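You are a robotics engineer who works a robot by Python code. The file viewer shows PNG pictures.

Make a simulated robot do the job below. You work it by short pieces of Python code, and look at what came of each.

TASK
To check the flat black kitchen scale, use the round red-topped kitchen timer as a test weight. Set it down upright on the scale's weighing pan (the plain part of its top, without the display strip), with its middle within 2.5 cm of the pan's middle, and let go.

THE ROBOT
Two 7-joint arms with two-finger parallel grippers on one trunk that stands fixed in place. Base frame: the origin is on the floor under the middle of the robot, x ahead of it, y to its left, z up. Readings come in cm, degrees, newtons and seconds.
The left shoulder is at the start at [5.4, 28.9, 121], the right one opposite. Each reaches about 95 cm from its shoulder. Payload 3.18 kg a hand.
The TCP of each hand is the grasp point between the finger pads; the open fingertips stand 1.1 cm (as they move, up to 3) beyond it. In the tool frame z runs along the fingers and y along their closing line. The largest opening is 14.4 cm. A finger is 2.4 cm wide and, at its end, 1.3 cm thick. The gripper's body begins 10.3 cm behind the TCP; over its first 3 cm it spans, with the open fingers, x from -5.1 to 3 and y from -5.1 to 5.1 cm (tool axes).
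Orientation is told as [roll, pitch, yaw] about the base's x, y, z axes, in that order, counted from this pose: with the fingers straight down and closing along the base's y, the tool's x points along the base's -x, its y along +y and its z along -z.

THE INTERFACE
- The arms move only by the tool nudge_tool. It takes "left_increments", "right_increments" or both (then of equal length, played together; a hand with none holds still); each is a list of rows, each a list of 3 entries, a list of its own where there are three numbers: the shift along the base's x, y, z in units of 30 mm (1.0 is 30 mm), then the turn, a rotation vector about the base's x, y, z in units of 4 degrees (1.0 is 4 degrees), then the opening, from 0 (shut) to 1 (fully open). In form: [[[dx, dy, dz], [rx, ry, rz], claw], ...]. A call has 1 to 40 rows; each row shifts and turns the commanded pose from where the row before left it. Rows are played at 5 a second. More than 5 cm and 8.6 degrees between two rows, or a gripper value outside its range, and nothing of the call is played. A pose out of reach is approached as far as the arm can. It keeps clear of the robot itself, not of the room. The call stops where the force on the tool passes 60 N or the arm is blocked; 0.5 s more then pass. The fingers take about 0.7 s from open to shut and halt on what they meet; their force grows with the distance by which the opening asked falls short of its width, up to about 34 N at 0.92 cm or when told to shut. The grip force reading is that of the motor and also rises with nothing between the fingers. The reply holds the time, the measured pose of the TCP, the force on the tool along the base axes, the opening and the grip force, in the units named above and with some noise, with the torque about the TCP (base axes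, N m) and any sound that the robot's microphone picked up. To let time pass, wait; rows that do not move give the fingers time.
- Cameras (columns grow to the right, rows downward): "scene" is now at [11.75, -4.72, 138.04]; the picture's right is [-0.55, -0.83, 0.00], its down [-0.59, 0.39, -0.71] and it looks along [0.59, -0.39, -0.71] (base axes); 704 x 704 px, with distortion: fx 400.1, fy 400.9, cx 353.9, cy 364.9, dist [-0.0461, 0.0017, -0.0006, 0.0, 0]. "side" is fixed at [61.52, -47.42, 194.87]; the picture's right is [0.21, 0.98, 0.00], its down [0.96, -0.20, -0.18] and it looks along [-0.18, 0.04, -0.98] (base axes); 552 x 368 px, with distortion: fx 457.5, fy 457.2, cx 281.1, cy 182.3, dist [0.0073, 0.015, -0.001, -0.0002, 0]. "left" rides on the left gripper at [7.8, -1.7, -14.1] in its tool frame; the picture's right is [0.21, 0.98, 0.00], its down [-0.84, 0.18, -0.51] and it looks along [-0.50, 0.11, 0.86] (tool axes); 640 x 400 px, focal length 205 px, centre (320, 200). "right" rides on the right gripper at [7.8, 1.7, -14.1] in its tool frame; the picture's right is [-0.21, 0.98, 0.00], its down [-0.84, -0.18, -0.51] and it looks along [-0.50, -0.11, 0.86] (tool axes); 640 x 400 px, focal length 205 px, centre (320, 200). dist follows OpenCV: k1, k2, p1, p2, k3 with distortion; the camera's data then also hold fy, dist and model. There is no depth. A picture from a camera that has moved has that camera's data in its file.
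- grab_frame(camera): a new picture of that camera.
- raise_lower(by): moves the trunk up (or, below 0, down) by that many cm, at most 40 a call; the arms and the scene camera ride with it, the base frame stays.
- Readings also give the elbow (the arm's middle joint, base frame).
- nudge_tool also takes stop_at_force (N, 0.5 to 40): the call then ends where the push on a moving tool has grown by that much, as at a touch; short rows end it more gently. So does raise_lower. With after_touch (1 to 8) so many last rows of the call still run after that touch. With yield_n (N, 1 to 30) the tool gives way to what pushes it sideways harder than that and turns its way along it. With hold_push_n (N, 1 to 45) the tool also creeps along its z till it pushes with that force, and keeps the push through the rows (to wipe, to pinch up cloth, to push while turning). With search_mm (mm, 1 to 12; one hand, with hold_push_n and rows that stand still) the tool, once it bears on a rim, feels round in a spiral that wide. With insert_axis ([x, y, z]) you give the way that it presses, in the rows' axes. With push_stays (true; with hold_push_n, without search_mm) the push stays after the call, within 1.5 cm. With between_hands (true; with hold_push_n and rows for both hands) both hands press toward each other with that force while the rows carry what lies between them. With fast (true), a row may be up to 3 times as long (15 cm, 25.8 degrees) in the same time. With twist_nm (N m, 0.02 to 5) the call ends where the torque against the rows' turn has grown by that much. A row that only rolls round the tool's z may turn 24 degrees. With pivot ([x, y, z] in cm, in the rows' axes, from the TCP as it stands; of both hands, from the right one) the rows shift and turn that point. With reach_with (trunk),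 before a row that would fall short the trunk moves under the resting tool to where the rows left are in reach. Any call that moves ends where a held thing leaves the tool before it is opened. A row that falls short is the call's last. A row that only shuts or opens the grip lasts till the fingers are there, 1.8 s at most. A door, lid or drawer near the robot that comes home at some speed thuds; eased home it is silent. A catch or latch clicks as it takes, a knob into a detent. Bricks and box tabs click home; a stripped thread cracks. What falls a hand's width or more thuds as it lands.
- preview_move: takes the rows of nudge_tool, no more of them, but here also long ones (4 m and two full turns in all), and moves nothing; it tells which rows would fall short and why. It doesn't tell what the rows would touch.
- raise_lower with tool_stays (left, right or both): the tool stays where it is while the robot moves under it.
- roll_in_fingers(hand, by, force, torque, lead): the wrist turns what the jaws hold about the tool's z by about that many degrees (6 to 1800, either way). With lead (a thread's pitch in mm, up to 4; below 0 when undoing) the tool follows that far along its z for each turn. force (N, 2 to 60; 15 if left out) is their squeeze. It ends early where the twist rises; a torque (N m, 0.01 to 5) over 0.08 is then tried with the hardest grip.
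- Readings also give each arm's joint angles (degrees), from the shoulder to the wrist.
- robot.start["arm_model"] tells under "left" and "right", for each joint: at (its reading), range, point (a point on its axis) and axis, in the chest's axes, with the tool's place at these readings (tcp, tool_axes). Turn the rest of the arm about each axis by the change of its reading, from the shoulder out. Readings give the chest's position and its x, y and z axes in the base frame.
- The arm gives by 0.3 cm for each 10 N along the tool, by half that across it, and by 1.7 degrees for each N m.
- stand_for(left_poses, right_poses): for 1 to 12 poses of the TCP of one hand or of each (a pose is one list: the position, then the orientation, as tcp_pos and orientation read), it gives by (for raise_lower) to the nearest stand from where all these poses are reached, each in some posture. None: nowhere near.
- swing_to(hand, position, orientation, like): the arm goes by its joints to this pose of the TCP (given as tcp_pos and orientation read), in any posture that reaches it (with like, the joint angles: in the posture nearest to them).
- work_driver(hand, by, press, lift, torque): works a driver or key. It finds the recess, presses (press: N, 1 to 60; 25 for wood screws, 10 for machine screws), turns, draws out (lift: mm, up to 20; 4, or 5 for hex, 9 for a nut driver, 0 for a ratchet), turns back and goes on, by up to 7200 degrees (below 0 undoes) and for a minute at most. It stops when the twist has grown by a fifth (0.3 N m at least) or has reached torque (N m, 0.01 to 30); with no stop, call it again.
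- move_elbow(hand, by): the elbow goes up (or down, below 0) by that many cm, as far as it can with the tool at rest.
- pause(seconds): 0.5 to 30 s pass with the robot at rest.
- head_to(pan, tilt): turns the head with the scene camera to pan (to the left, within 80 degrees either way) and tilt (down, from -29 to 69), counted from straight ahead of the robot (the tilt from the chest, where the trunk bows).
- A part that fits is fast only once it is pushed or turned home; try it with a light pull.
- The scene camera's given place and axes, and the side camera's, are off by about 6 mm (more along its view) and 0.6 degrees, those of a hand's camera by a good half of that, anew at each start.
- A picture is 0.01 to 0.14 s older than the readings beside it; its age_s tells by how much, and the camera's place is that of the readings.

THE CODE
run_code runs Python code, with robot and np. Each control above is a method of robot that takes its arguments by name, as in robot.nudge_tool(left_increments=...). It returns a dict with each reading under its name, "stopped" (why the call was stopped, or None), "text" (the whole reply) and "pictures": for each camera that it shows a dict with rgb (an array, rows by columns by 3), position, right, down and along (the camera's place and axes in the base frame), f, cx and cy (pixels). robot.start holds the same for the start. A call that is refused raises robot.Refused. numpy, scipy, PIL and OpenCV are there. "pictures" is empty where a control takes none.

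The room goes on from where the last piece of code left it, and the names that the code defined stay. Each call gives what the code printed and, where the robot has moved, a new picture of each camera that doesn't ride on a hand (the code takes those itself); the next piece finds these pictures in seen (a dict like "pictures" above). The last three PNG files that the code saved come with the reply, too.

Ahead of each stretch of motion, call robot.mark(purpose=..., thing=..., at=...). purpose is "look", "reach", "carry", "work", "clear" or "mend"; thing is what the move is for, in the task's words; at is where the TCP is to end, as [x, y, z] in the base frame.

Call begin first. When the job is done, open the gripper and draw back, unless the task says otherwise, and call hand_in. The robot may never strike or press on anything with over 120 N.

Request:
begin()

```text
The code runs in /workdir/runs/start0.
time: 0.0
left_tcp_pos: [41.75, -3.53, 114.4]
left_orientation: [-0.1, 0.1, 0.1]
left_contact_force: [-0.1, 1.0, -0.4]
left_moment: [0.02, 0.0, 0.0]
left_width: 14.41
left_finger_force: 0.1
left_joint angles: [110.9, 6.2, -82.2, 94.7, -110.5, 120.8, -129.9]
left_elbow: [39.59, 29.26, 134.02]
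right_tcp_pos: [18.95, -69.57, 120.26]
right_orientation: [0.0, 0.1, -0.1]
right_contact_force: [-0.3, 0.4, 0.4]
right_moment: [0.04, -0.02, 0.0]
right_width: 14.35
right_finger_force: 0.1
right_joint angles: [115.8, 16.2, 63.2, 101.2, 16.0, 129.0, 7.4]
right_elbow: [35.96, -41.47, 136.48]
trunk travel left (down, up): [-29.0, 7.9]
chest position: [3.46, 0.02, 121.1]
chest axes: [[0.9998, 0.0, -0.0188], [0.0, 1.0, 0.0], [0.0188, 0.0, 0.9998]]
head pan, tilt: [-33.5, 44.9]
at 0 s; pictures: scene, side
```

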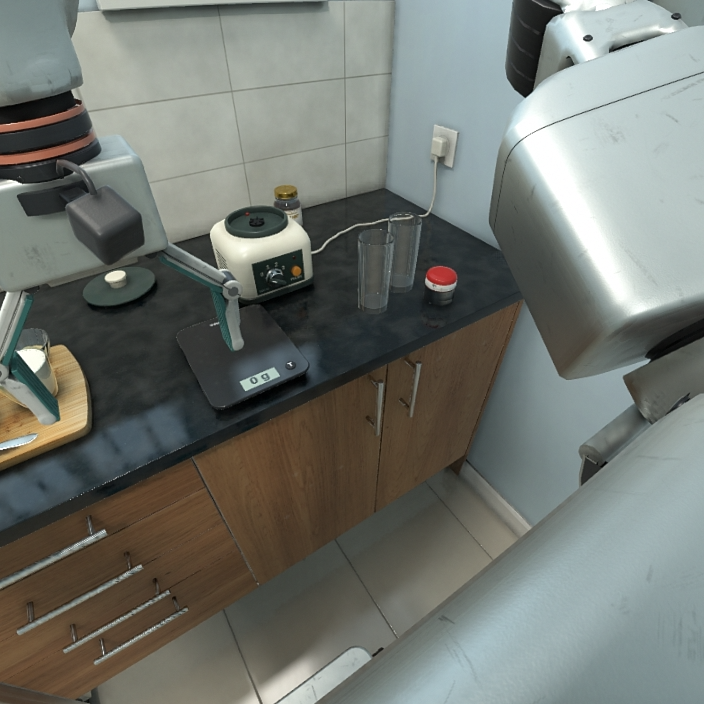

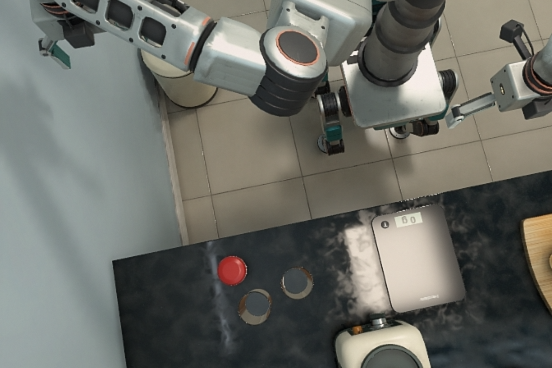

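```python
from PIL import Image
import cv2
print(robot.start.keys())
P=robot.start['pictures']
for k,v in P.items():
    print(k,{a:(b if a!='rgb' else b.shape) for a,b in v.items()})
def crop(p,box,s,name):
    im=Image.fromarray(p['rgb']).crop(box); im=im.resize((im.width*s,im.height*s),Image.BICUBIC); im.save(name)
crop(P['scene'],(340,190,500,340),6,'a.png')
crop(P['side'],(200,190,480,368),4,'b.png')
crop(P['scene'],(160,280,330,430),6,'c.png')
print(robot.start['arm_model'])
```

```text
dict_keys(['stopped', 'text', 'time', 'left_tcp_pos', 'left_orientation', 'left_contact_force', 'left_moment', 'left_width', 'left_finger_force', 'left_joint angles', 'left_elbow', 'right_tcp_pos', 'right_orientation', 'right_contact_force', 'right_moment', 'right_width', 'right_finger_force', 'right_joint angles', 'right_elbow', 'trunk travel left (down, up)', 'chest position', 'chest axes', 'head pan, tilt', 'pictures', 'arm_model'])
scene {'position': array([ 11.75,  -4.72, 138.04]), 'right': array([-0.5517, -0.8341,  0.    ]), 'down': array([-0.5885,  0.3893, -0.7086]), 'along': array([ 0.591 , -0.3909, -0.7056]), 'f': 400.1, 'cx': 353.9, 'cy': 364.9, 'fy': 400.9, 'dist': array([-0.0461,  0.0017, -0.0006,  0.    ,  0.    ]), 'model': 'radial', 'age_s': 0.036, 'rgb': (704, 704, 3)}
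right {'position': array([ 11.06, -67.82, 134.49]), 'right': array([2.094e-01, 9.778e-01, 1.000e-04]), 'down': array([ 0.8426, -0.1804,  0.5075]), 'along': array([ 0.4963, -0.1061, -0.8617]), 'f': 205.0, 'cx': 320.0, 'cy': 200.0, 'age_s': 0.048, 'rgb': (400, 640, 3)}
left {'position': array([ 34.06,  -5.2 , 128.55]), 'right': array([-0.2118,  0.9773, -0.0017]), 'down': array([0.843 , 0.1835, 0.5056]), 'along': array([ 0.4945,  0.1057, -0.8628]), 'f': 205.0, 'cx': 320.0, 'cy': 200.0, 'age_s': 0.019, 'rgb': (400, 640, 3)}
side {'position': array([ 61.52, -47.42, 194.87]), 'right': array([0.2052, 0.9787, 0.    ]), 'down': array([ 0.9622, -0.2017, -0.1828]), 'along': array([-0.1789,  0.0375, -0.9831]), 'f': 457.5, 'cx': 281.1, 'cy': 182.3, 'fy': 457.2, 'dist': array([ 0.0073,  0.015 , -0.001 , -0.0002,  0.    ]), 'model': 'radial', 'age_s': 0.094, 'rgb': (368, 552, 3)}
{'left': {'at': [110.93, 6.21, -82.24, 94.73, -110.54, 120.77, -129.93], 'range': [[-66.0, 170.0], [-23.0, 147.0], [-147.0, 147.0], [2.0, 144.0], [-164.0, 164.0], [-164.0, 164.0], [-172.0, 172.0]], 'point': [[2.0, 21.56, 0.0], [2.0, 28.86, 0.0], [12.14, 30.04, 3.88], [35.96, 29.71, 13.44], [38.6, 19.14, 16.04], [38.03, -3.49, 19.11], [38.12, -3.5, 13.61]], 'axis': [[0.0, -1.0, 0.0], [-0.3572, 0.0, 0.934], [-0.9285, -0.1082, -0.3551], [0.3676, -0.1342, -0.9203], [0.0249, 0.9906, -0.1345], [0.6546, 0.5577, 0.5103], [-0.0166, 0.0014, 0.9999]], 'slides': [False, False, False, False, False, False, False], 'tcp': [38.45, -3.52, -5.99], 'tool_axes': [[-0.9999, -0.0019, -0.0166], [-0.0018, 1.0, -0.0014], [0.0166, -0.0014, -0.9999]]}, 'right': {'at': [115.78, 16.23, 63.2, 101.19, 15.97, 128.98, 7.42], 'range': [[-66.0, 170.0], [-23.0, 147.0], [-147.0, 147.0], [2.0, 144.0], [-164.0, 164.0], [-164.0, 164.0], [-172.0, 172.0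]], 'point': [[2.0, -21.57, 0.0], [2.0, -28.86, 0.0], [11.44, -31.91, 4.56], [32.16, -41.72, 16.13], [28.31, -51.55, 19.86], [15.04, -69.52, 24.67], [15.15, -69.52, 19.17]], 'axis': [[0.0, -1.0, 0.0], [0.4349, 0.0, -0.9005], [0.8646, -0.2795, 0.4176], [0.2747, -0.4328, -0.8586], [-0.5806, -0.7865, 0.2107], [0.121, -0.8587, -0.498], [0.0187, 0.0, -0.9998]], 'slides': [False, False, False, False, False, False, False], 'tcp': [15.51, -69.52, -0.43], 'tool_axes': [[-0.9998, 0.0002, -0.0187], [0.0002, 1.0, 0.0], [0.0187, 0.0, -0.9998]]}}
at 0 s; pictures: a.png, b.png, c.png
```

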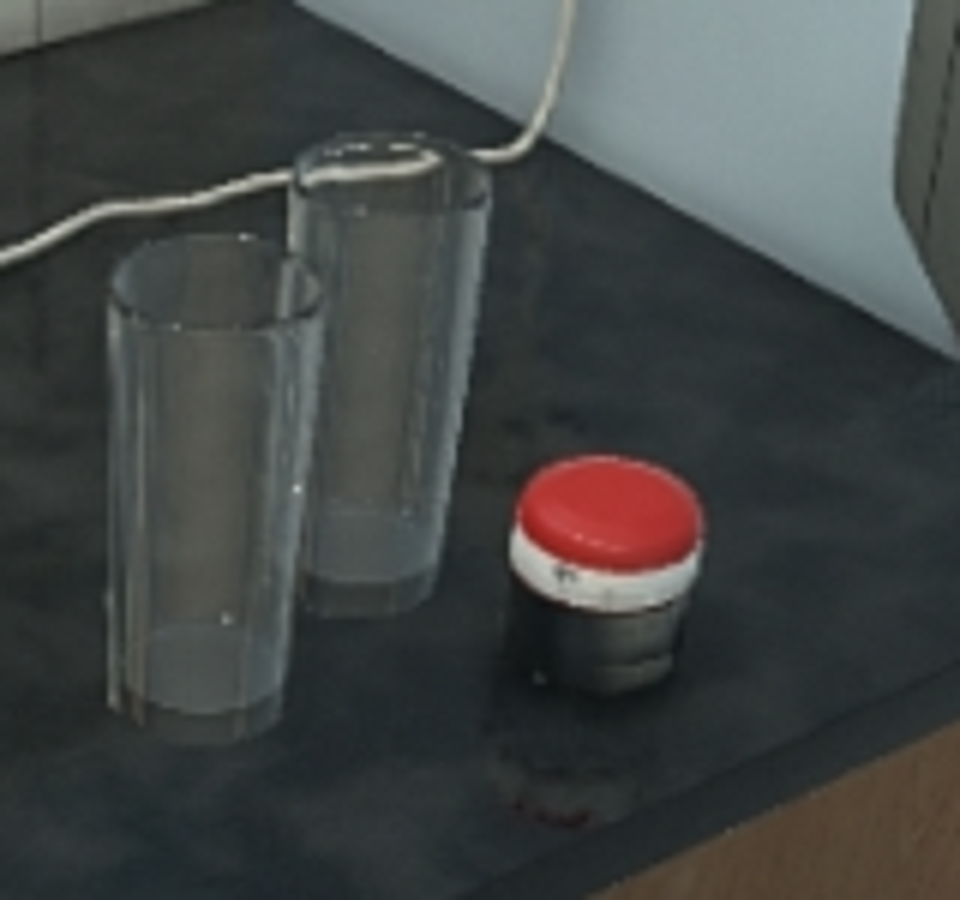

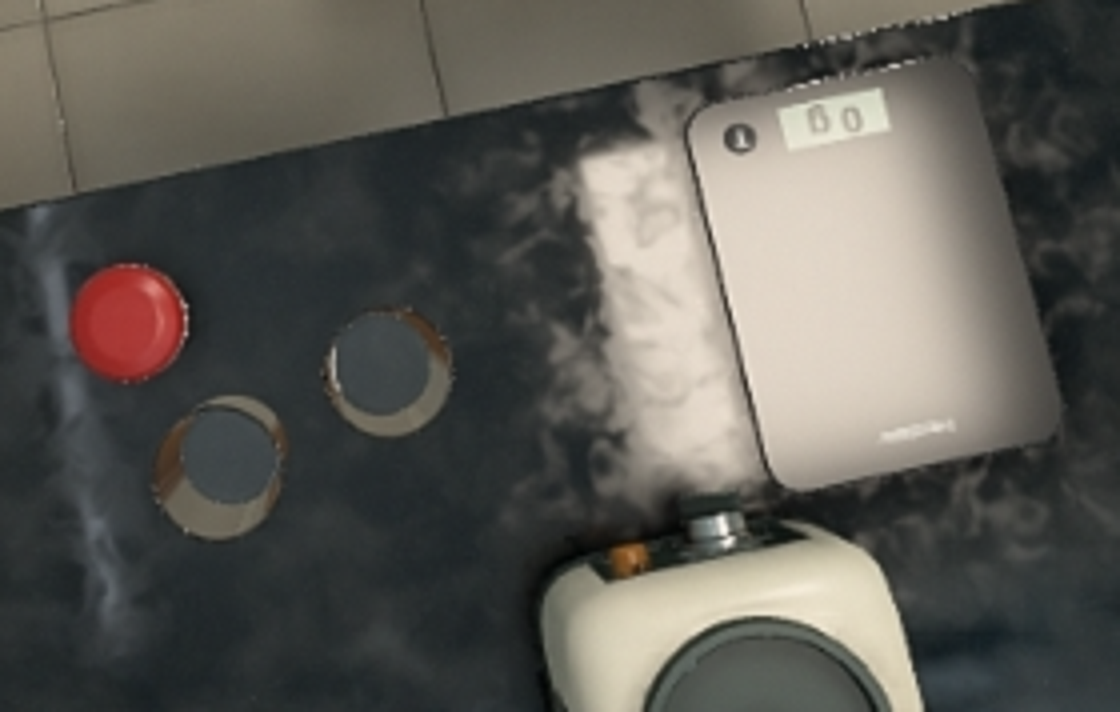

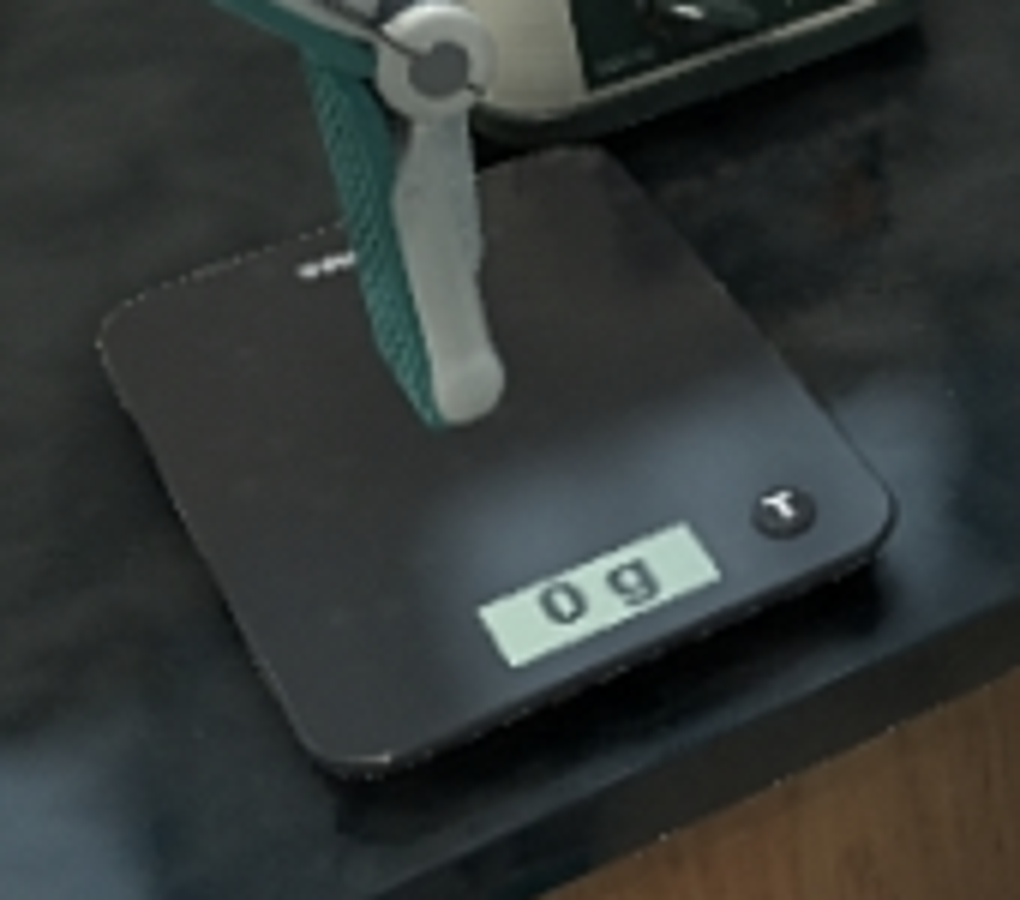

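```python
def ray(p,u,v):
    K=np.array([[p['f'],0,p['cx']],[0,p.get('fy',p['f']),p['cy']],[0,0,1]])
    d=np.array(p.get('dist',np.zeros(5)),float)
    x,y=cv2.undistortPoints(np.array([[[u,v]]],float),K,d)[0,0]
    r=np.array(p['right'])*x+np.array(p['down'])*y+np.array(p['along'])
    return np.array(p['position'],float),r/np.linalg.norm(r)
def tri(*obs):
    A=np.zeros((3,3));b=np.zeros(3);rs=[]
    for p,u,v in obs:
        o,r=ray(p,u,v);M=np.eye(3)-np.outer(r,r);A+=M;b+=M@o;rs.append((o,M))
    X=np.linalg.solve(A,b)
    return X.round(2),[round(float(np.linalg.norm(M@(X-o))),2) for o,M in rs]
def onz(p,u,v,z):
    o,r=ray(p,u,v);return (o+r*(z-o[2])/r[2]).round(2)
def proj(p,X):
    X=np.atleast_2d(np.array(X,float))-np.array(p['position'])
    c=np.stack([X@np.array(p['right']),X@np.array(p['down']),X@np.array(p['along'])],1)
    K=np.array([[p['f'],0,p['cx']],[0,p.get('fy',p['f']),p['cy']],[0,0,1]])
    d=np.array(p.get('dist',np.zeros(5)),float)
    return cv2.projectPoints(c,np.zeros(3),np.zeros(3),K,d)[0][:,0]
S=P['scene'];D=P['side']
a=lambda x,y:(S,340+(x+.5)/6-.5,190+(y+.5)/6-.5)
b=lambda x,y:(D,200+(x+.5)/4-.5,190+(y+.5)/4-.5)
c=lambda x,y:(S,160+(x+.5)/6-.5,280+(y+.5)/6-.5)
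print('timer top',tri(a(610,503),b(126,324)))
print('glass1 top',tri(a(215,283),b(388,372)))
print('glass2 top',tri(a(390,175),b(220,468)))
print('T',tri(c(783,508),b(740,138)))
for cc,bb in [((477,607),(890,130)),((684,523),(787,150)),((720,578),(778,108)),((513,667),(882,88))]:
    print('disp',tri(c(*cc),b(*bb)))
print('counter corner',tri((S,523,291),(D,113,260)))
Image.fromarray(P['left']['rgb']).resize((1280,800),Image.BICUBIC).save('a.png')
Image.fromarray(P['right']['rgb']).resize((1280,800),Image.BICUBIC).save('b.png')
```

```text
timer top (array([ 60.12, -57.98,  94.51]), [0.16, 0.16])
glass1 top (array([ 65.14, -44.9 , 103.92]), [0.21, 0.21])
glass2 top (array([ 67.89, -53.78, 103.99]), [0.2, 0.2])
T (array([ 57.03, -22.19,  90.95]), [0.26, 0.26])
disp (array([ 58.33, -13.66,  90.8 ]), [0.29, 0.29])
disp (array([ 58.23, -19.69,  90.74]), [0.26, 0.26])
disp (array([ 55.8 , -19.6 ,  90.71]), [0.25, 0.25])
disp (array([ 55.87, -13.56,  90.77]), [0.2, 0.2])
counter corner (array([ 53.78, -84.17,  84.41]), [2.82, 2.82])
at 0 s; pictures: a.png, b.png
```

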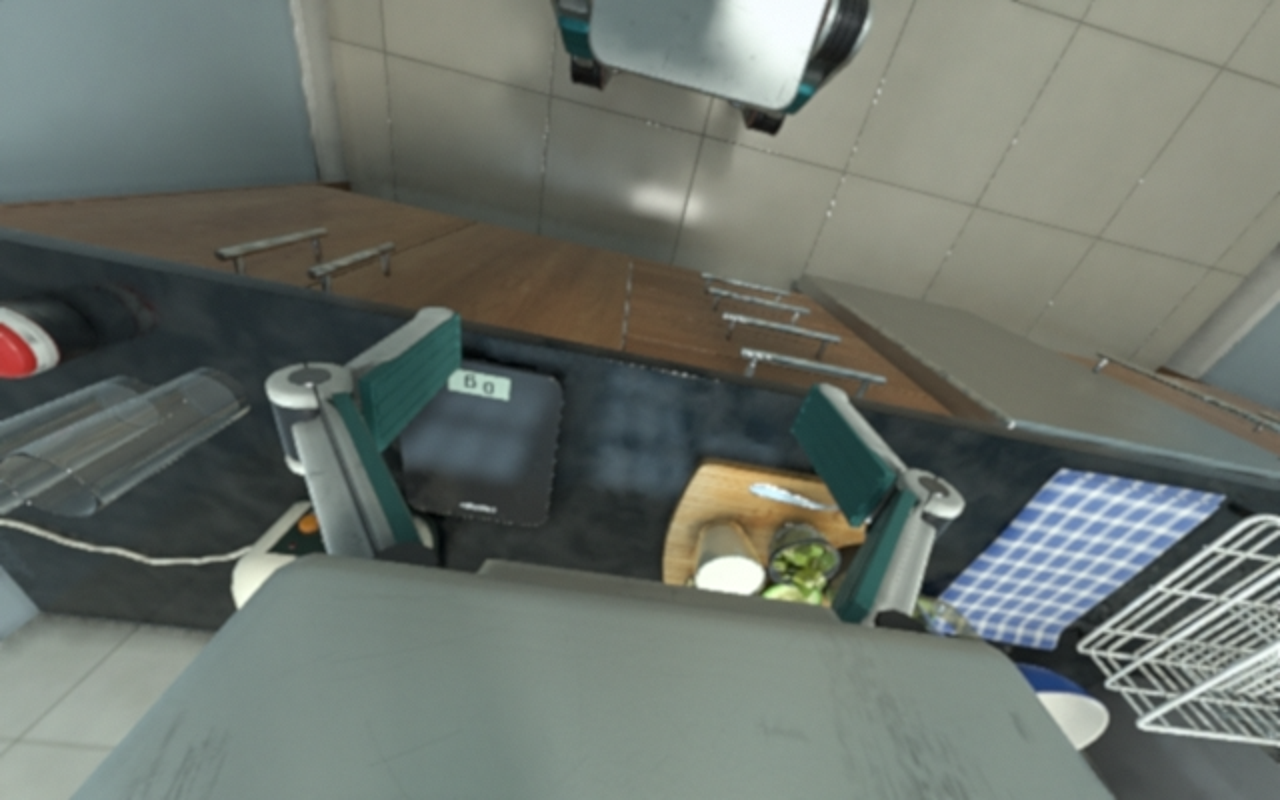

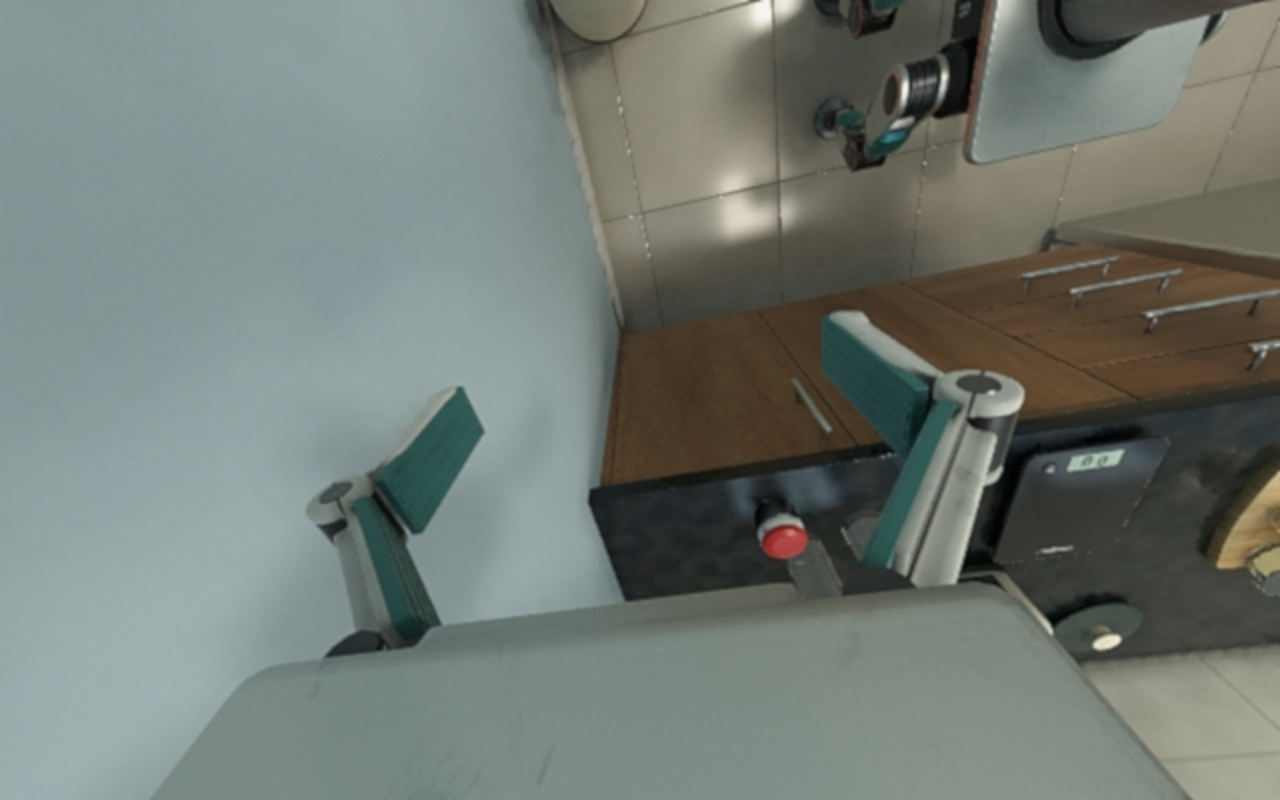

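```python
def grab(cam,n=6):
    ps=[robot.grab_frame(camera=cam)['pictures'][cam] for _ in range(n)]
    p=dict(ps[-1]);p['rgb']=np.mean([q['rgb'].astype(float) for q in ps],0).round().astype(np.uint8)
    for k in ['position','right','down','along']: p[k]=np.mean([q[k] for q in ps],0)
    return p
S=grab('scene');D=grab('side');L=grab('left');R=grab('right')
def crop(p,box,s,name,g=1.0):
    x=(255*(p['rgb']/255.)**g).astype(np.uint8)
    im=Image.fromarray(x).crop(box); im=im.resize((im.width*s,im.height*s),Image.BICUBIC); im.save(name)
crop(S,(410,255,475,335),12,'a.png',0.55)
crop(R,(350,200,600,310),5,'b.png',0.6)
crop(L,(0,130,300,280),4,'c.png',0.6)
for n,(x,y) in dict(a=(688,135),b=(765,465),c=(800,492),d=(1040,443),e=(1061,410),f=(975,80),g=(940,58),h=(715,103)).items():
    print(n,onz(*b(x,y),90.8))
```

```text
a [ 56.12 -25.24  90.8 ]
b [ 74.66 -25.48  90.8 ]
c [ 76.44 -23.95  90.8 ]
d [ 76.61 -10.37  90.8 ]
e [75.14 -8.75 90.8 ]
f [56.43 -8.44 90.8 ]
g [ 54.8  -10.06  90.8 ]
h [ 54.66 -23.29  90.8 ]
at 0 s; pictures: a.png, b.png, c.png
```

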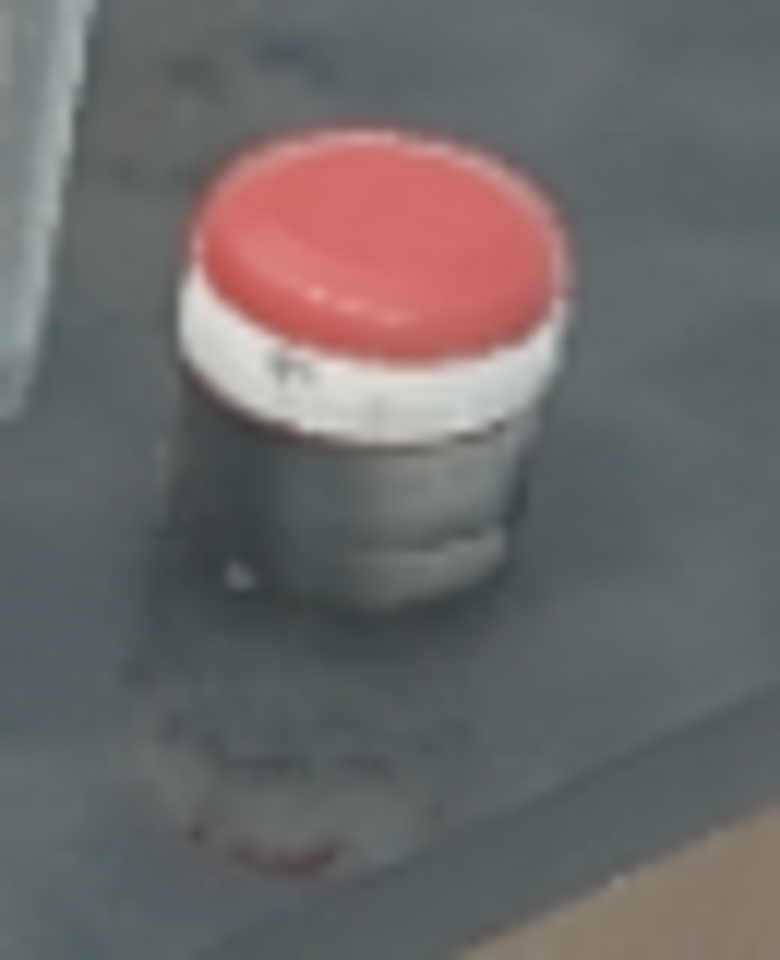

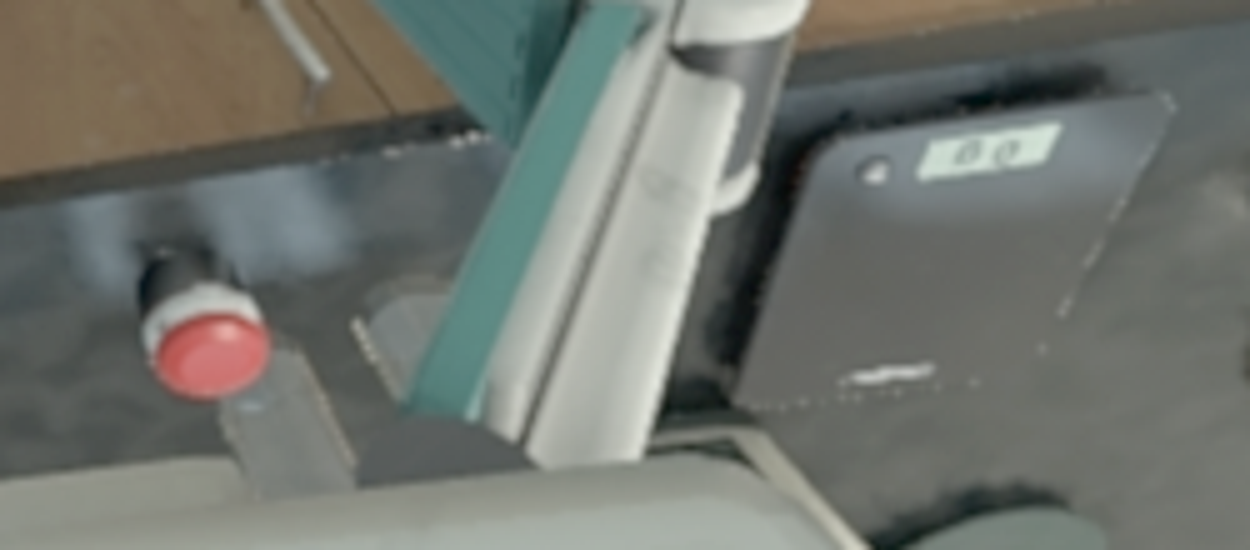

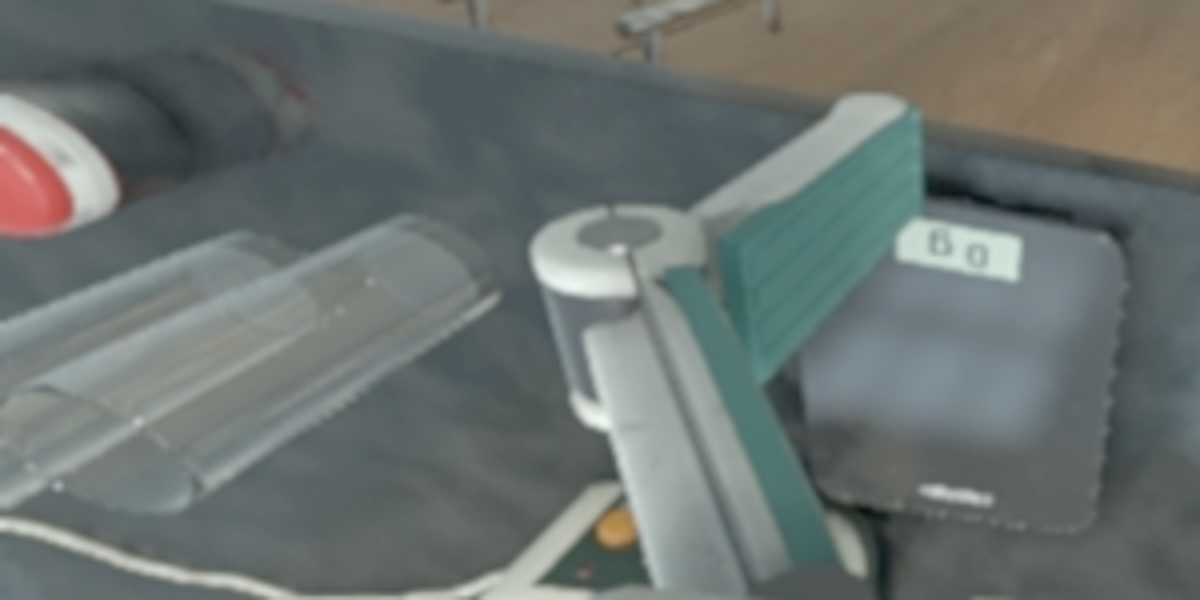

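```python
a=lambda x,y:(S,340+(x+.5)/6-.5,190+(y+.5)/6-.5)
b=lambda x,y:(D,200+(x+.5)/4-.5,190+(y+.5)/4-.5)
c=lambda x,y:(S,160+(x+.5)/6-.5,280+(y+.5)/6-.5)
s2=lambda x,y:(S,410+(x+.5)/12-.5,255+(y+.5)/12-.5)
r2=lambda x,y:(R,350+(x+.5)/5-.5,200+(y+.5)/5-.5)
l2=lambda x,y:(L,0+(x+.5)/4-.5,130+(y+.5)/4-.5)
print('top S,D',tri(s2(383,222),b(126,324)))
print('top R,D',tri(r2(214,362),b(126,324)))
print('top all',tri(s2(383,222),r2(214,362),b(126,324)))
print('top S,R',tri(s2(383,222),r2(214,362)))
dc=[c(598.5,593.7),b(834,119),r2(989,152),l2(959,250)]
import itertools
for i,j in itertools.combinations(range(4),2): print('disp','SDRL'[i],'SDRL'[j],tri(dc[i],dc[j]))
print('disp all',tri(*dc))
print('logo',tri(b(917,432),r2(890,374),l2(957,495)))
print('corner',tri((R,589/2,497/2),(D,113,260)))
for z in [87,88,89,90]:
    print(z,'edge D',onz(*b(0,210),z),onz(*b(600,85),z),'edge S',onz(*s2(780,685),z),onz(*s2(220,950),z),'edge R',onz(*r2(400,150),z), 'timer front bottom',onz(*s2(350,612),z))
def overlay(p,box,s,name,circles,g=0.55):
    x=(255*(p['rgb']/255.)**g).astype(np.uint8)
    im=Image.fromarray(x).crop(box); im=np.array(im.resize((im.width*s,im.height*s),Image.BICUBIC))
    t=np.linspace(0,2*np.pi,60)
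    for (cx,cy,cz,r) in circles:
        uv=proj(p,np.stack([cx+r*np.cos(t),cy+r*np.sin(t),cz+0*t],1))
        uv=(uv-np.array(box[:2])+.5)*s-.5
        cv2.polylines(im,[uv.round().astype(np.int32)],True,(0,255,0),1)
    Image.fromarray(im).save(name)
C=[(60.1,-58,94.6,2.3),(60.1,-58,93.6,3.15),(60.1,-58,91.8,3.15),(60.1,-58,88.2,3.0)]
overlay(S,(410,255,475,335),12,'a.png',C)
G=[(65.14,-44.9,104,3.15),(67.89,-53.78,104,3.15)]
overlay(D,(205,240,325,340),8,'b.png',C[1:2]+G)
```

```text
top S,D (array([ 60.11, -57.98,  94.6 ]), [0.15, 0.15])
top R,D (array([ 60.01, -57.92,  95.88]), [0.04, 0.04])
top all (array([ 60.15, -57.82,  95.17]), [0.45, 0.46, 0.24])
top S,R (array([ 60.32, -57.73,  95.07]), [0.43, 0.43])
disp S D (array([ 57.06, -16.61,  90.71]), [0.28, 0.28])
disp S R (array([ 56.91, -16.25,  91.61]), [0.37, 0.37])
disp S L (array([ 56.68, -16.66,  91.61]), [0.5, 0.5])
disp D R (array([ 56.83, -17.08,  92.28]), [0.29, 0.29])
disp D L (array([ 56.95, -17.15,  91.6 ]), [0.04, 0.04])
disp R L (array([ 56.51, -16.95,  92.4 ]), [0.07, 0.07])
disp all (array([ 56.83, -16.75,  91.72]), [0.66, 0.42, 0.43, 0.37])
logo (array([ 74.34, -16.95,  92.  ]), [0.29, 0.3, 0.25])
corner (array([ 52.06, -84.45,  89.1 ]), [0.08, 0.08])
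87 edge D [ 51.93 -64.9   87.  ] [ 51.97 -28.82  87.  ] edge S [ 53.72 -62.82  87.  ] [ 53.71 -49.9   87.  ] edge R [ 55.03 -44.29  87.  ] timer front bottom [ 59.45 -57.94  87.  ]
88 edge D [ 52.02 -64.73  88.  ] [ 52.06 -28.99  88.  ] edge S [ 52.89 -61.69  88.  ] [ 52.89 -49.02  88.  ] edge R [ 54.1  -44.79  88.  ] timer front bottom [ 58.51 -56.89  88.  ]
89 edge D [ 52.11 -64.57  89.  ] [ 52.15 -29.17  89.  ] edge S [ 52.07 -60.55  89.  ] [ 52.06 -48.13  89.  ] edge R [ 53.18 -45.28  89.  ] timer front bottom [ 57.58 -55.85  89.  ]
90 edge D [ 52.2  -64.41  90.  ] [ 52.24 -29.34  90.  ] edge S [ 51.25 -59.41  90.  ] [ 51.24 -47.25  90.  ] edge R [ 52.25 -45.78  90.  ] timer front bottom [ 56.64 -54.81  90.  ]
at 0 s; pictures: a.png, b.png
```

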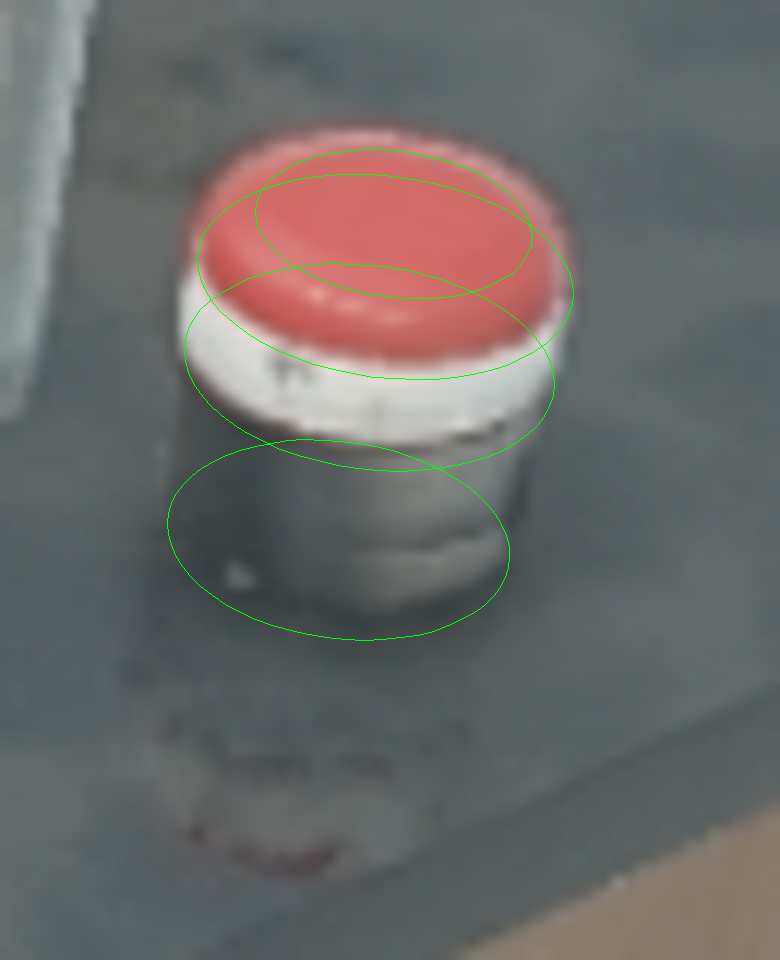

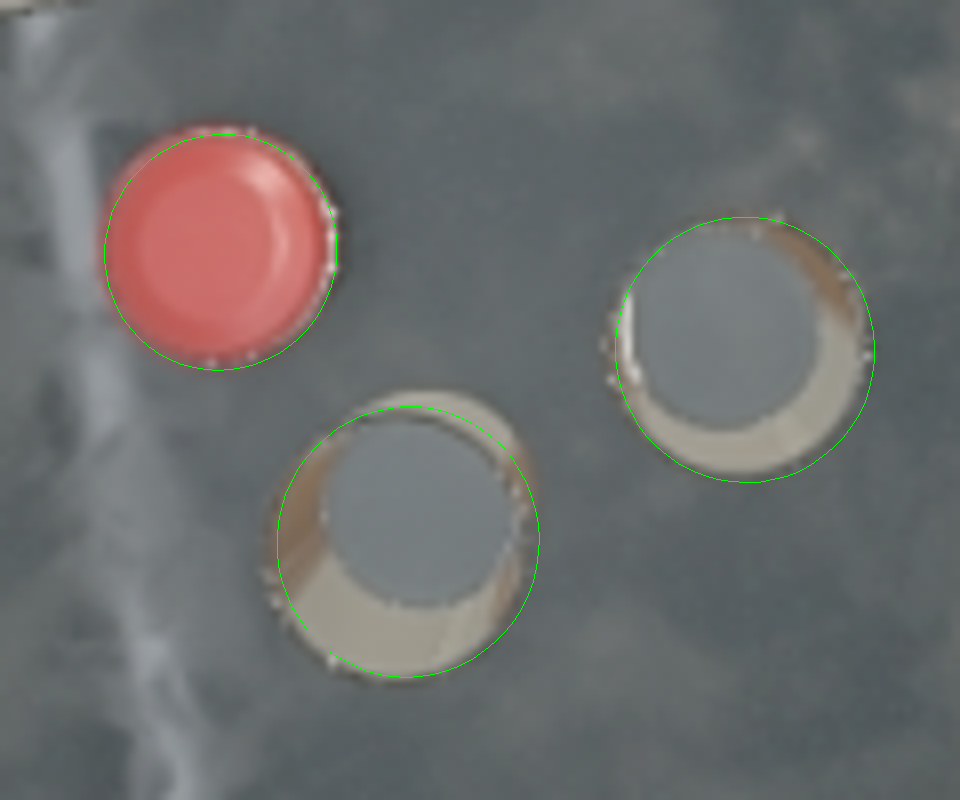

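```python
from scipy.spatial.transform import Rotation as Rot, Slerp
from scipy.interpolate import CubicSpline
E=lambda o:Rot.from_euler('xyz',o,degrees=True)
def rows_from(ps,rs,gs):
    out=[]
    for i in range(1,len(ps)):
        out.append([((ps[i]-ps[i-1])/3).tolist(),(np.degrees((rs[i]*rs[i-1].inv()).as_rotvec())/4).tolist(),float(gs[i])])
    return out
def path(pts,o0,o1,g0,g1,n):
    pts=np.array(pts,float)
    d=np.r_[0,np.cumsum(np.linalg.norm(np.diff(pts,axis=0),axis=1))];d/=d[-1]
    t=np.linspace(0,1,n+1);s=t*t*(3-2*t)
    ps=CubicSpline(d,pts,bc_type='natural')(s)
    rs=Slerp([0,1],Rot.concatenate([E(o0),E(o1)]))(s)
    return ps,rows_from(ps,rs,g0+(g1-g0)*s)
O=[0,-30,15]
ax=E(O).apply([0,0,-1]);print(ax)
grasp=np.array([60.1,-57.9,93.8]);pre=grasp-11*ax;print(pre)
p0=np.array(robot.start['right_tcp_pos']);o0=robot.start['right_orientation']
ps,r1=path([p0,[40,-63.7,114.5],pre],o0,O,1,0.72,16)
print(ps.round(1))
print(robot.preview_move(right_increments=r1)['text'])
W=[pre,grasp,grasp+[-2,-1,5],[54,-47,104],[56,-35,104],[68,-17,101],[68,-17,95.8]]
W=np.array(W,float)
r2_=rows_from(W,[E(O)]*len(W),[0.72]*len(W))
print(robot.preview_move(right_increments=r1+r2_)['text'])
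```

```text
[ 0.48296291  0.12940952 -0.8660254 ]
[ 54.78740796 -59.32350475 103.32627944]
[[ 19.  -69.6 120.3]
 [ 19.4 -69.4 120.2]
 [ 20.7 -69.1 120. ]
 [ 22.7 -68.5 119.6]
 [ 25.3 -67.8 119.1]
 [ 28.3 -67.  118.5]
 [ 31.6 -66.1 117.7]
 [ 35.  -65.1 116.6]
 [ 38.5 -64.1 115.2]
 [ 41.8 -63.2 113.5]
 [ 44.8 -62.3 111.6]
 [ 47.5 -61.5 109.5]
 [ 49.9 -60.8 107.6]
 [ 51.9 -60.2 105.9]
 [ 53.5 -59.7 104.5]
 [ 54.4 -59.4 103.6]
 [ 54.8 -59.3 103.3]]
every row is in reach
right hand would fall short: row 19, 20, 21, 22 (row 19: the arm would meet the robot's body; short by 7.9 cm and 0.0 degrees; another posture of the arm reaches the last pose; with reach_with the robot looks for a place from which the rows are in reach)
at 0 s; pictures: scene, side
```

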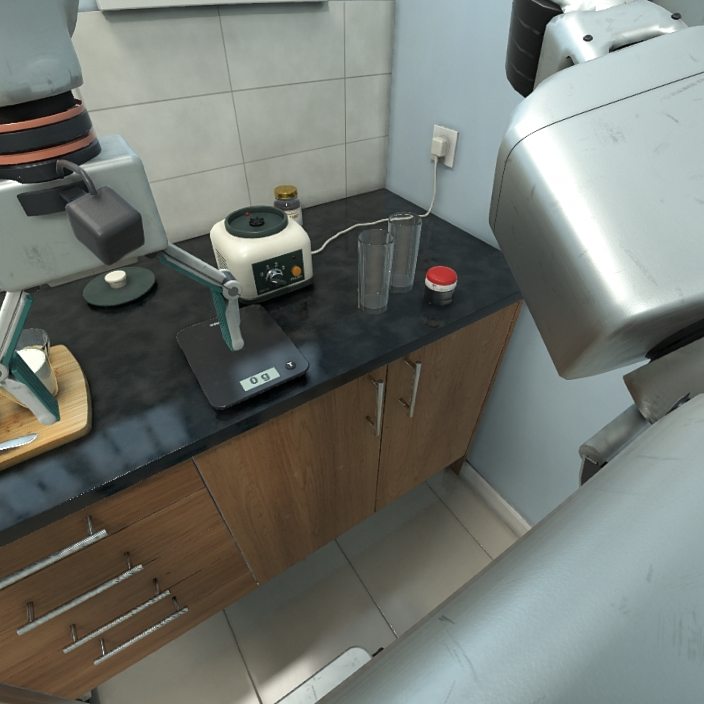

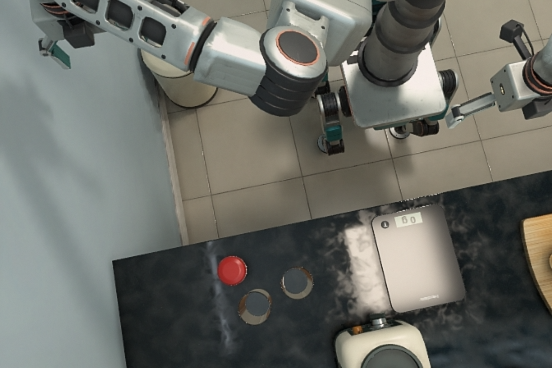

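```python
def test(O,O2,mid,left=None,show=True):
    ax=E(O).apply([0,0,-1]);pre=grasp-11*ax
    _,ra=path([p0,[40,-63.7,114.5],pre],o0,O,1,0.72,12)
    _,rb=path([pre,(pre+grasp)/2,grasp],O,O,.72,.72,4)
    _,rc=path([grasp]+mid+[[68,-17,101],[68,-17,95.8]],O,O2,.72,.72,24)
    rr=ra+rb+rc
    kw={}
    if left is not None:
        kw['left_increments']=[[(np.array(left)/3/12).tolist() if i<12 else [0,0,0],[0,0,0],1] for i in range(len(rr))]
    t=robot.preview_move(right_increments=rr,**kw)['text']
    print(O,O2,left,t)
front=[list(grasp+[-2,-1,5]),[54,-47,104],[56,-35,104]]
over=[list(grasp+[-2,-1,8]),[59,-53,112],[63,-40,114],[67,-24,109]]
for nm,mid in [('front',front),('over',over)]:
    print(nm)
    for O_,O2 in [([0,-30,15],[0,-30,15]),([0,-30,15],[0,-30,45]),([0,-30,0],[0,-30,0]),([0,-20,15],[0,-20,30]),([0,-45,15],[0,-45,45]),([0,-55,15],[0,-55,45])]:
        test(O_,O2,mid)
    test([0,-30,15],[0,-30,15],mid,left=[-3,25,0])
```

```text
front
[0, -30, 15] [0, -30, 15] None right hand would fall short: row 27, 28, 29, 30, 31, 32, 33, 34, 35, 36, 37, 38, 39, 40 (row 27: the arm would meet the robot's body; short by 3.6 cm and 0.0 degrees; another posture of the arm reaches the last pose; with reach_with the robot looks for a place from which the rows are in reach)
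[0, -30, 15] [0, -30, 45] None right hand would fall short: row 27, 28, 29, 30, 31, 32, 33, 34, 35, 36, 37, 38, 39, 40 (row 27: the arm would meet the robot's body; short by 1.5 cm and 1.0 degrees; another posture of the arm reaches the last pose; with reach_with the robot looks for a place from which the rows are in reach)
[0, -30, 0] [0, -30, 0] None right hand would fall short: row 23, 24, 25, 26, 27, 28, 29, 30, 31, 32, 33, 34, 35, 36, 37, 38, 39, 40 (row 23: the arm would meet the robot's body; short by 2.0 cm and 0.0 degrees; another posture of the arm reaches the last pose; with reach_with the robot looks for a place from which the rows are in reach)
[0, -20, 15] [0, -20, 30] None right hand would fall short: row 24, 25, 26, 27, 28, 29, 30, 31, 32, 33, 34, 35, 36, 37, 38, 39, 40 (row 24: the arm would meet the robot's body; short by 0.6 cm and 0.0 degrees; another posture of the arm reaches the last pose; with reach_with the robot looks for a place from which the rows are in reach)
[0, -45, 15] [0, -45, 45] None right hand would fall short: row 28, 29, 30, 31, 32, 33, 34, 35, 36, 37 (row 28: the arm would meet the robot's body; short by 1.0 cm and 1.0 degrees; another posture of the arm reaches the last pose; with reach_with the robot looks for a place from which the rows are in reach)
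[0, -55, 15] [0, -55, 45] None right hand would fall short: row 29, 30, 31, 32, 33, 34, 35, 36, 37, 38 (row 29: the arm would meet the robot's body; short by 3.2 cm and 1.0 degrees; another posture of the arm reaches the last pose; with reach_with the robot looks for a place from which the rows are in reach)
[0, -30, 15] [0, -30, 15] [-3, 25, 0] right hand would fall short: row 27, 28, 29, 30, 31, 32, 33, 34, 35, 36, 37, 38, 39, 40 (row 27: the arm would meet the robot's body; short by 3.6 cm and 0.0 degrees; another posture of the arm reaches the last pose; with reach_with the robot looks for a place from which the rows are in reach)
over
[0, -30, 15] [0, -30, 15] None right hand would fall short: row 27, 28, 29, 30, 31, 32, 33, 34, 35, 36, 37, 38, 39, 40 (row 27: the arm would meet the robot's body; short by 0.8 cm and 0.0 degrees; another posture of the arm reaches the last pose; with reach_with the robot looks for a place from which the rows are in reach)
[0, -30, 15] [0, -30, 45] None right hand would fall short: row 28, 29, 30, 31, 32, 33, 34, 35, 36, 37, 38, 39, 40 (row 28: the arm would meet the robot's body; short by 2.4 cm and 1.0 degrees; another posture of the arm reaches the last pose; with reach_with the robot looks for a place from which the rows are in reach)
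[0, -30, 0] [0, -30, 0] None right hand would fall short: row 24, 26, 27, 28, 29, 30, 31, 32, 33, 34, 35, 36, 37, 38, 39, 40 (row 24: the arm would meet the robot's body; short by 2.7 cm and 0.0 degrees; another posture of the arm reaches the last pose; with reach_with the robot looks for a place from which the rows are in reach)
[0, -20, 15] [0, -20, 30] None right hand would fall short: row 26, 27, 28, 29, 30, 31, 32, 33, 34, 35, 36, 37, 38, 39, 40 (row 26: the arm would meet the robot's body; short by 1.0 cm and 0.0 degrees; another posture of the arm reaches the last pose; with reach_with the robot looks for a place from which the rows are in reach)
[0, -45, 15] [0, -45, 45] None right hand would fall short: row 29, 30, 31, 32, 33, 34, 35, 36, 37 (row 29: the arm would meet the robot's body; short by 3.5 cm and 2.0 degrees; another posture of the arm reaches the last pose; with reach_with the robot looks for a place from which the rows are in reach)
[0, -55, 15] [0, -55, 45] None right hand would fall short: row 29, 30, 31, 32, 33, 34, 35, 36, 37 (row 29: the arm would meet the robot's body; short by 1.6 cm and 1.0 degrees; another posture of the arm reaches the last pose; with reach_with the robot looks for a place from which the rows are in reach)
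[0, -30, 15] [0, -30, 15] [-3, 25, 0] right hand would fall short: row 27, 28, 29, 30, 31, 32, 33, 34, 35, 36, 37, 38, 39, 40 (row 27: the arm would meet the robot's body; short by 0.8 cm and 0.0 degrees; another posture of the arm reaches the last pose; with reach_with the robot looks for a place from which the rows are in reach)
at 0 s; pictures: scene, side
```

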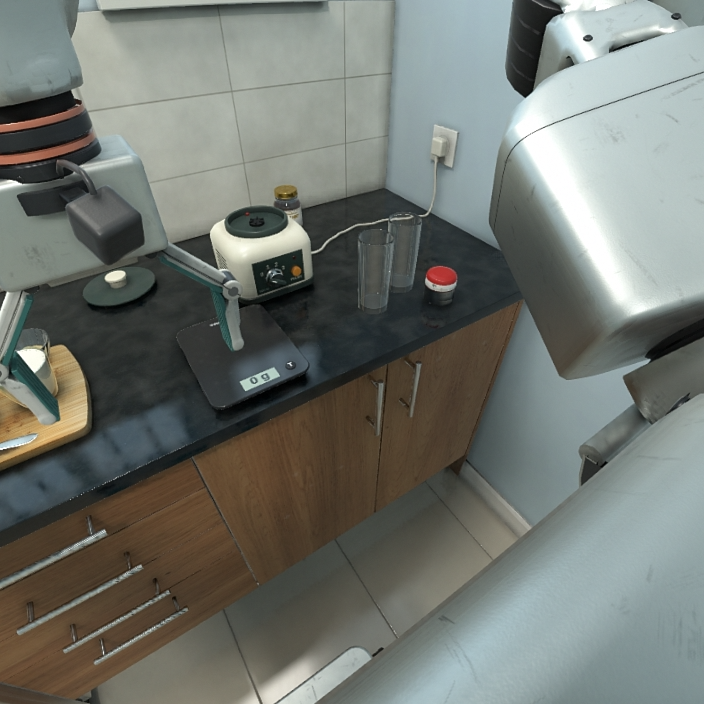

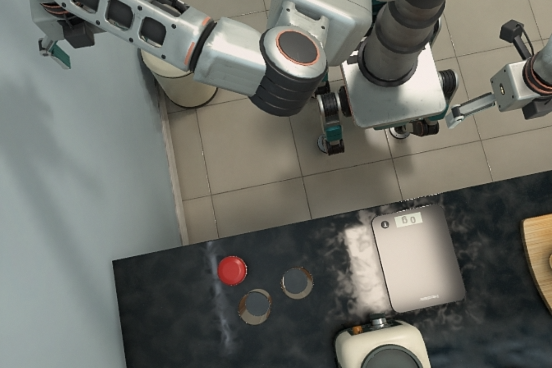

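```python
from scipy.optimize import least_squares
AM=robot.start['arm_model']
CP=np.array(robot.start['chest position']);CA=np.array(robot.start['chest axes'])
def fk(q,h='right'):
    m=AM[h];Rm=np.eye(3);t=np.zeros(3);pts=[]
    for i in range(7):
        p=np.array(m['point'][i]);a_=np.array(m['axis'][i]);a_=a_/np.linalg.norm(a_)
        pts.append(Rm@p+t)
        Ri=Rot.from_rotvec(a_*np.radians(q[i]-m['at'][i])).as_matrix()
        t=t+Rm@(p-Ri@p);Rm=Rm@Ri
    tcp=Rm@np.array(m['tcp'])+t
    T=Rm@np.array(m['tool_axes']).T
    return CP+CA.T@tcp,CA.T@T,CP+np.array(pts)@CA
q0=np.array(robot.start['right_joint angles'])
print(fk(q0))
rng=np.array(AM['right']['range'])
def ik(p,Rt,qi,w=0.002,extra=None):
    def f(q):
        x,T,pts=fk(q)
        r=[x-p,20*(Rot.from_matrix(T)*Rt.inv()).as_rotvec(),w*(q-qi)]
        if extra: r.append(extra(q,pts))
        return np.concatenate(r)
    s=least_squares(f,np.clip(qi,rng[:,0]+.1,rng[:,1]-.1),bounds=(rng[:,0],rng[:,1]))
    return s.x,np.linalg.norm(s.fun[:6])
np.set_printoptions(suppress=True,linewidth=160)
for j3 in [90,63,30,0,-30,-60,-90,-120]:
    for seed in [q0,np.array([60,20,j3,90,-90,90,-60]),np.array([60,20,j3,90,90,90,60])]:
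        q,e=ik(pre,E(O),seed.astype(float),extra=lambda q,pts:[0.05*(q[2]-j3)])
        print(j3,q.round(0),round(e,2),'elbow',fk(q)[2][3].round(0),'wrist',fk(q)[2][5].round(0))
```

```text
(array([ 18.99329134, -69.49703237, 120.38958823]), array([[-9.99951002e-01, -4.15251324e-04,  1.03624200e-03],
       [-4.15666748e-04,  9.99999837e-01, -4.36308236e-04],
       [-1.03606067e-03, -4.40479590e-04, -9.99950973e-01]]), array([[  5.4596    , -21.55      , 121.0624    ],
       [  5.4596    , -28.84      , 121.0624    ],
       [ 14.98335923, -31.88451035, 125.44800742],
       [ 35.91749075, -41.68210511, 136.63561056],
       [ 32.13996465, -51.51267239, 140.43734796],
       [ 18.96674045, -69.48607668, 145.49338788],
       [ 18.97956907, -69.48847502, 139.99243143]]))
90 [ 52.   8.  70.  24. -96. 164.  -9.] 6.27 elbow [ 34. -37.  99.] wrist [ 60. -51.  83.]
90 [ 52.   8.  70.  24. -97. 164.  -9.] 6.27 elbow [ 34. -37.  99.] wrist [ 60. -51.  83.]
90 [ 52.   8.  70.  24. -96. 164.  -9.] 6.27 elbow [ 34. -37.  99.] wrist [ 60. -51.  83.]
63 [ 50.   9.  56.  23. -84. 164. -13.] 6.19 elbow [ 33. -37.  99.] wrist [ 60. -51.  83.]
63 [ 50.   9.  56.  23. -84. 164. -13.] 6.19 elbow [ 33. -37.  99.] wrist [ 60. -51.  83.]
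63 [ 50.   9.  56.  23. -84. 164. -13.] 6.19 elbow [ 33. -37.  99.] wrist [ 60. -51.  83.]
30 [ 47.  12.  36.  23. -66. 164. -18.] 6.19 elbow [ 32. -38.  98.] wrist [ 60. -51.  83.]
30 [ 47.  12.  36.  23. -66. 164. -18.] 6.19 elbow [ 32. -38.  98.] wrist [ 60. -51.  83.]
30 [ 47.  12.  36.  23. -66. 164. -18.] 6.19 elbow [ 32. -38.  98.] wrist [ 60. -51.  83.]
0 [ 45.  15.  20.  24. -52. 164. -22.] 6.27 elbow [ 32. -39.  98.] wrist [ 60. -51.  83.]
0 [ 45.  15.  20.  24. -52. 164. -22.] 6.27 elbow [ 32. -39.  98.] wrist [ 60. -51.  83.]
0 [ 45.  15.  20.  24. -52. 164. -22.] 6.27 elbow [ 32. -39.  98.] wrist [ 60. -51.  83.]
-30 [ 43.  17.   8.  26. -41. 164. -25.] 6.41 elbow [ 31. -40.  97.] wrist [ 59. -51.  83.]
-30 [ 43.  17.   8.  26. -41. 164. -25.] 6.41 elbow [ 31. -40.  97.] wrist [ 59. -51.  83.]
-30 [ 43.  17.   8.  26. -41. 164. -25.] 6.41 elbow [ 31. -40.  97.] wrist [ 59. -51.  83.]
-60 [ 42.  19.  -1.  27. -33. 164. -28.] 6.57 elbow [ 30. -41.  97.] wrist [ 59. -51.  83.]
-60 [ 42.  19.  -1.  27. -33. 164. -28.] 6.57 elbow [ 30. -41.  97.] wrist [ 59. -51.  83.]
-60 [ 42.  19.  -1.  27. -33. 164. -28.] 6.58 elbow [ 30. -41.  97.] wrist [ 59. -51.  83.]
-90 [ 41.  21.  -8.  29. -27. 164. -30.] 6.76 elbow [ 30. -42.  97.] wrist [ 59. -51.  83.]
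-90 [ 41.  21.  -8.  29. -27. 164. -30.] 6.76 elbow [ 30. -42.  97.] wrist [ 59. -51.  83.]
-90 [ 41.  21.  -9.  29. -27. 164. -30.] 6.76 elbow [ 30. -42.  97.] wrist [ 59. -51.  83.]
-120 [ 41.  23. -14.  30. -22. 164. -32.] 6.95 elbow [ 29. -42.  97.] wrist [ 59. -51.  83.]
-120 [ 41.  23. -14.  30. -22. 164. -32.] 6.96 elbow [ 29. -42.  97.] wrist [ 59. -51.  83.]
-120 [ 41.  23. -14.  30. -22. 164. -32.] 6.96 elbow [ 29. -42.  97.] wrist [ 59. -51.  83.]
at 0 s; pictures: none, as the robot has not moved
```

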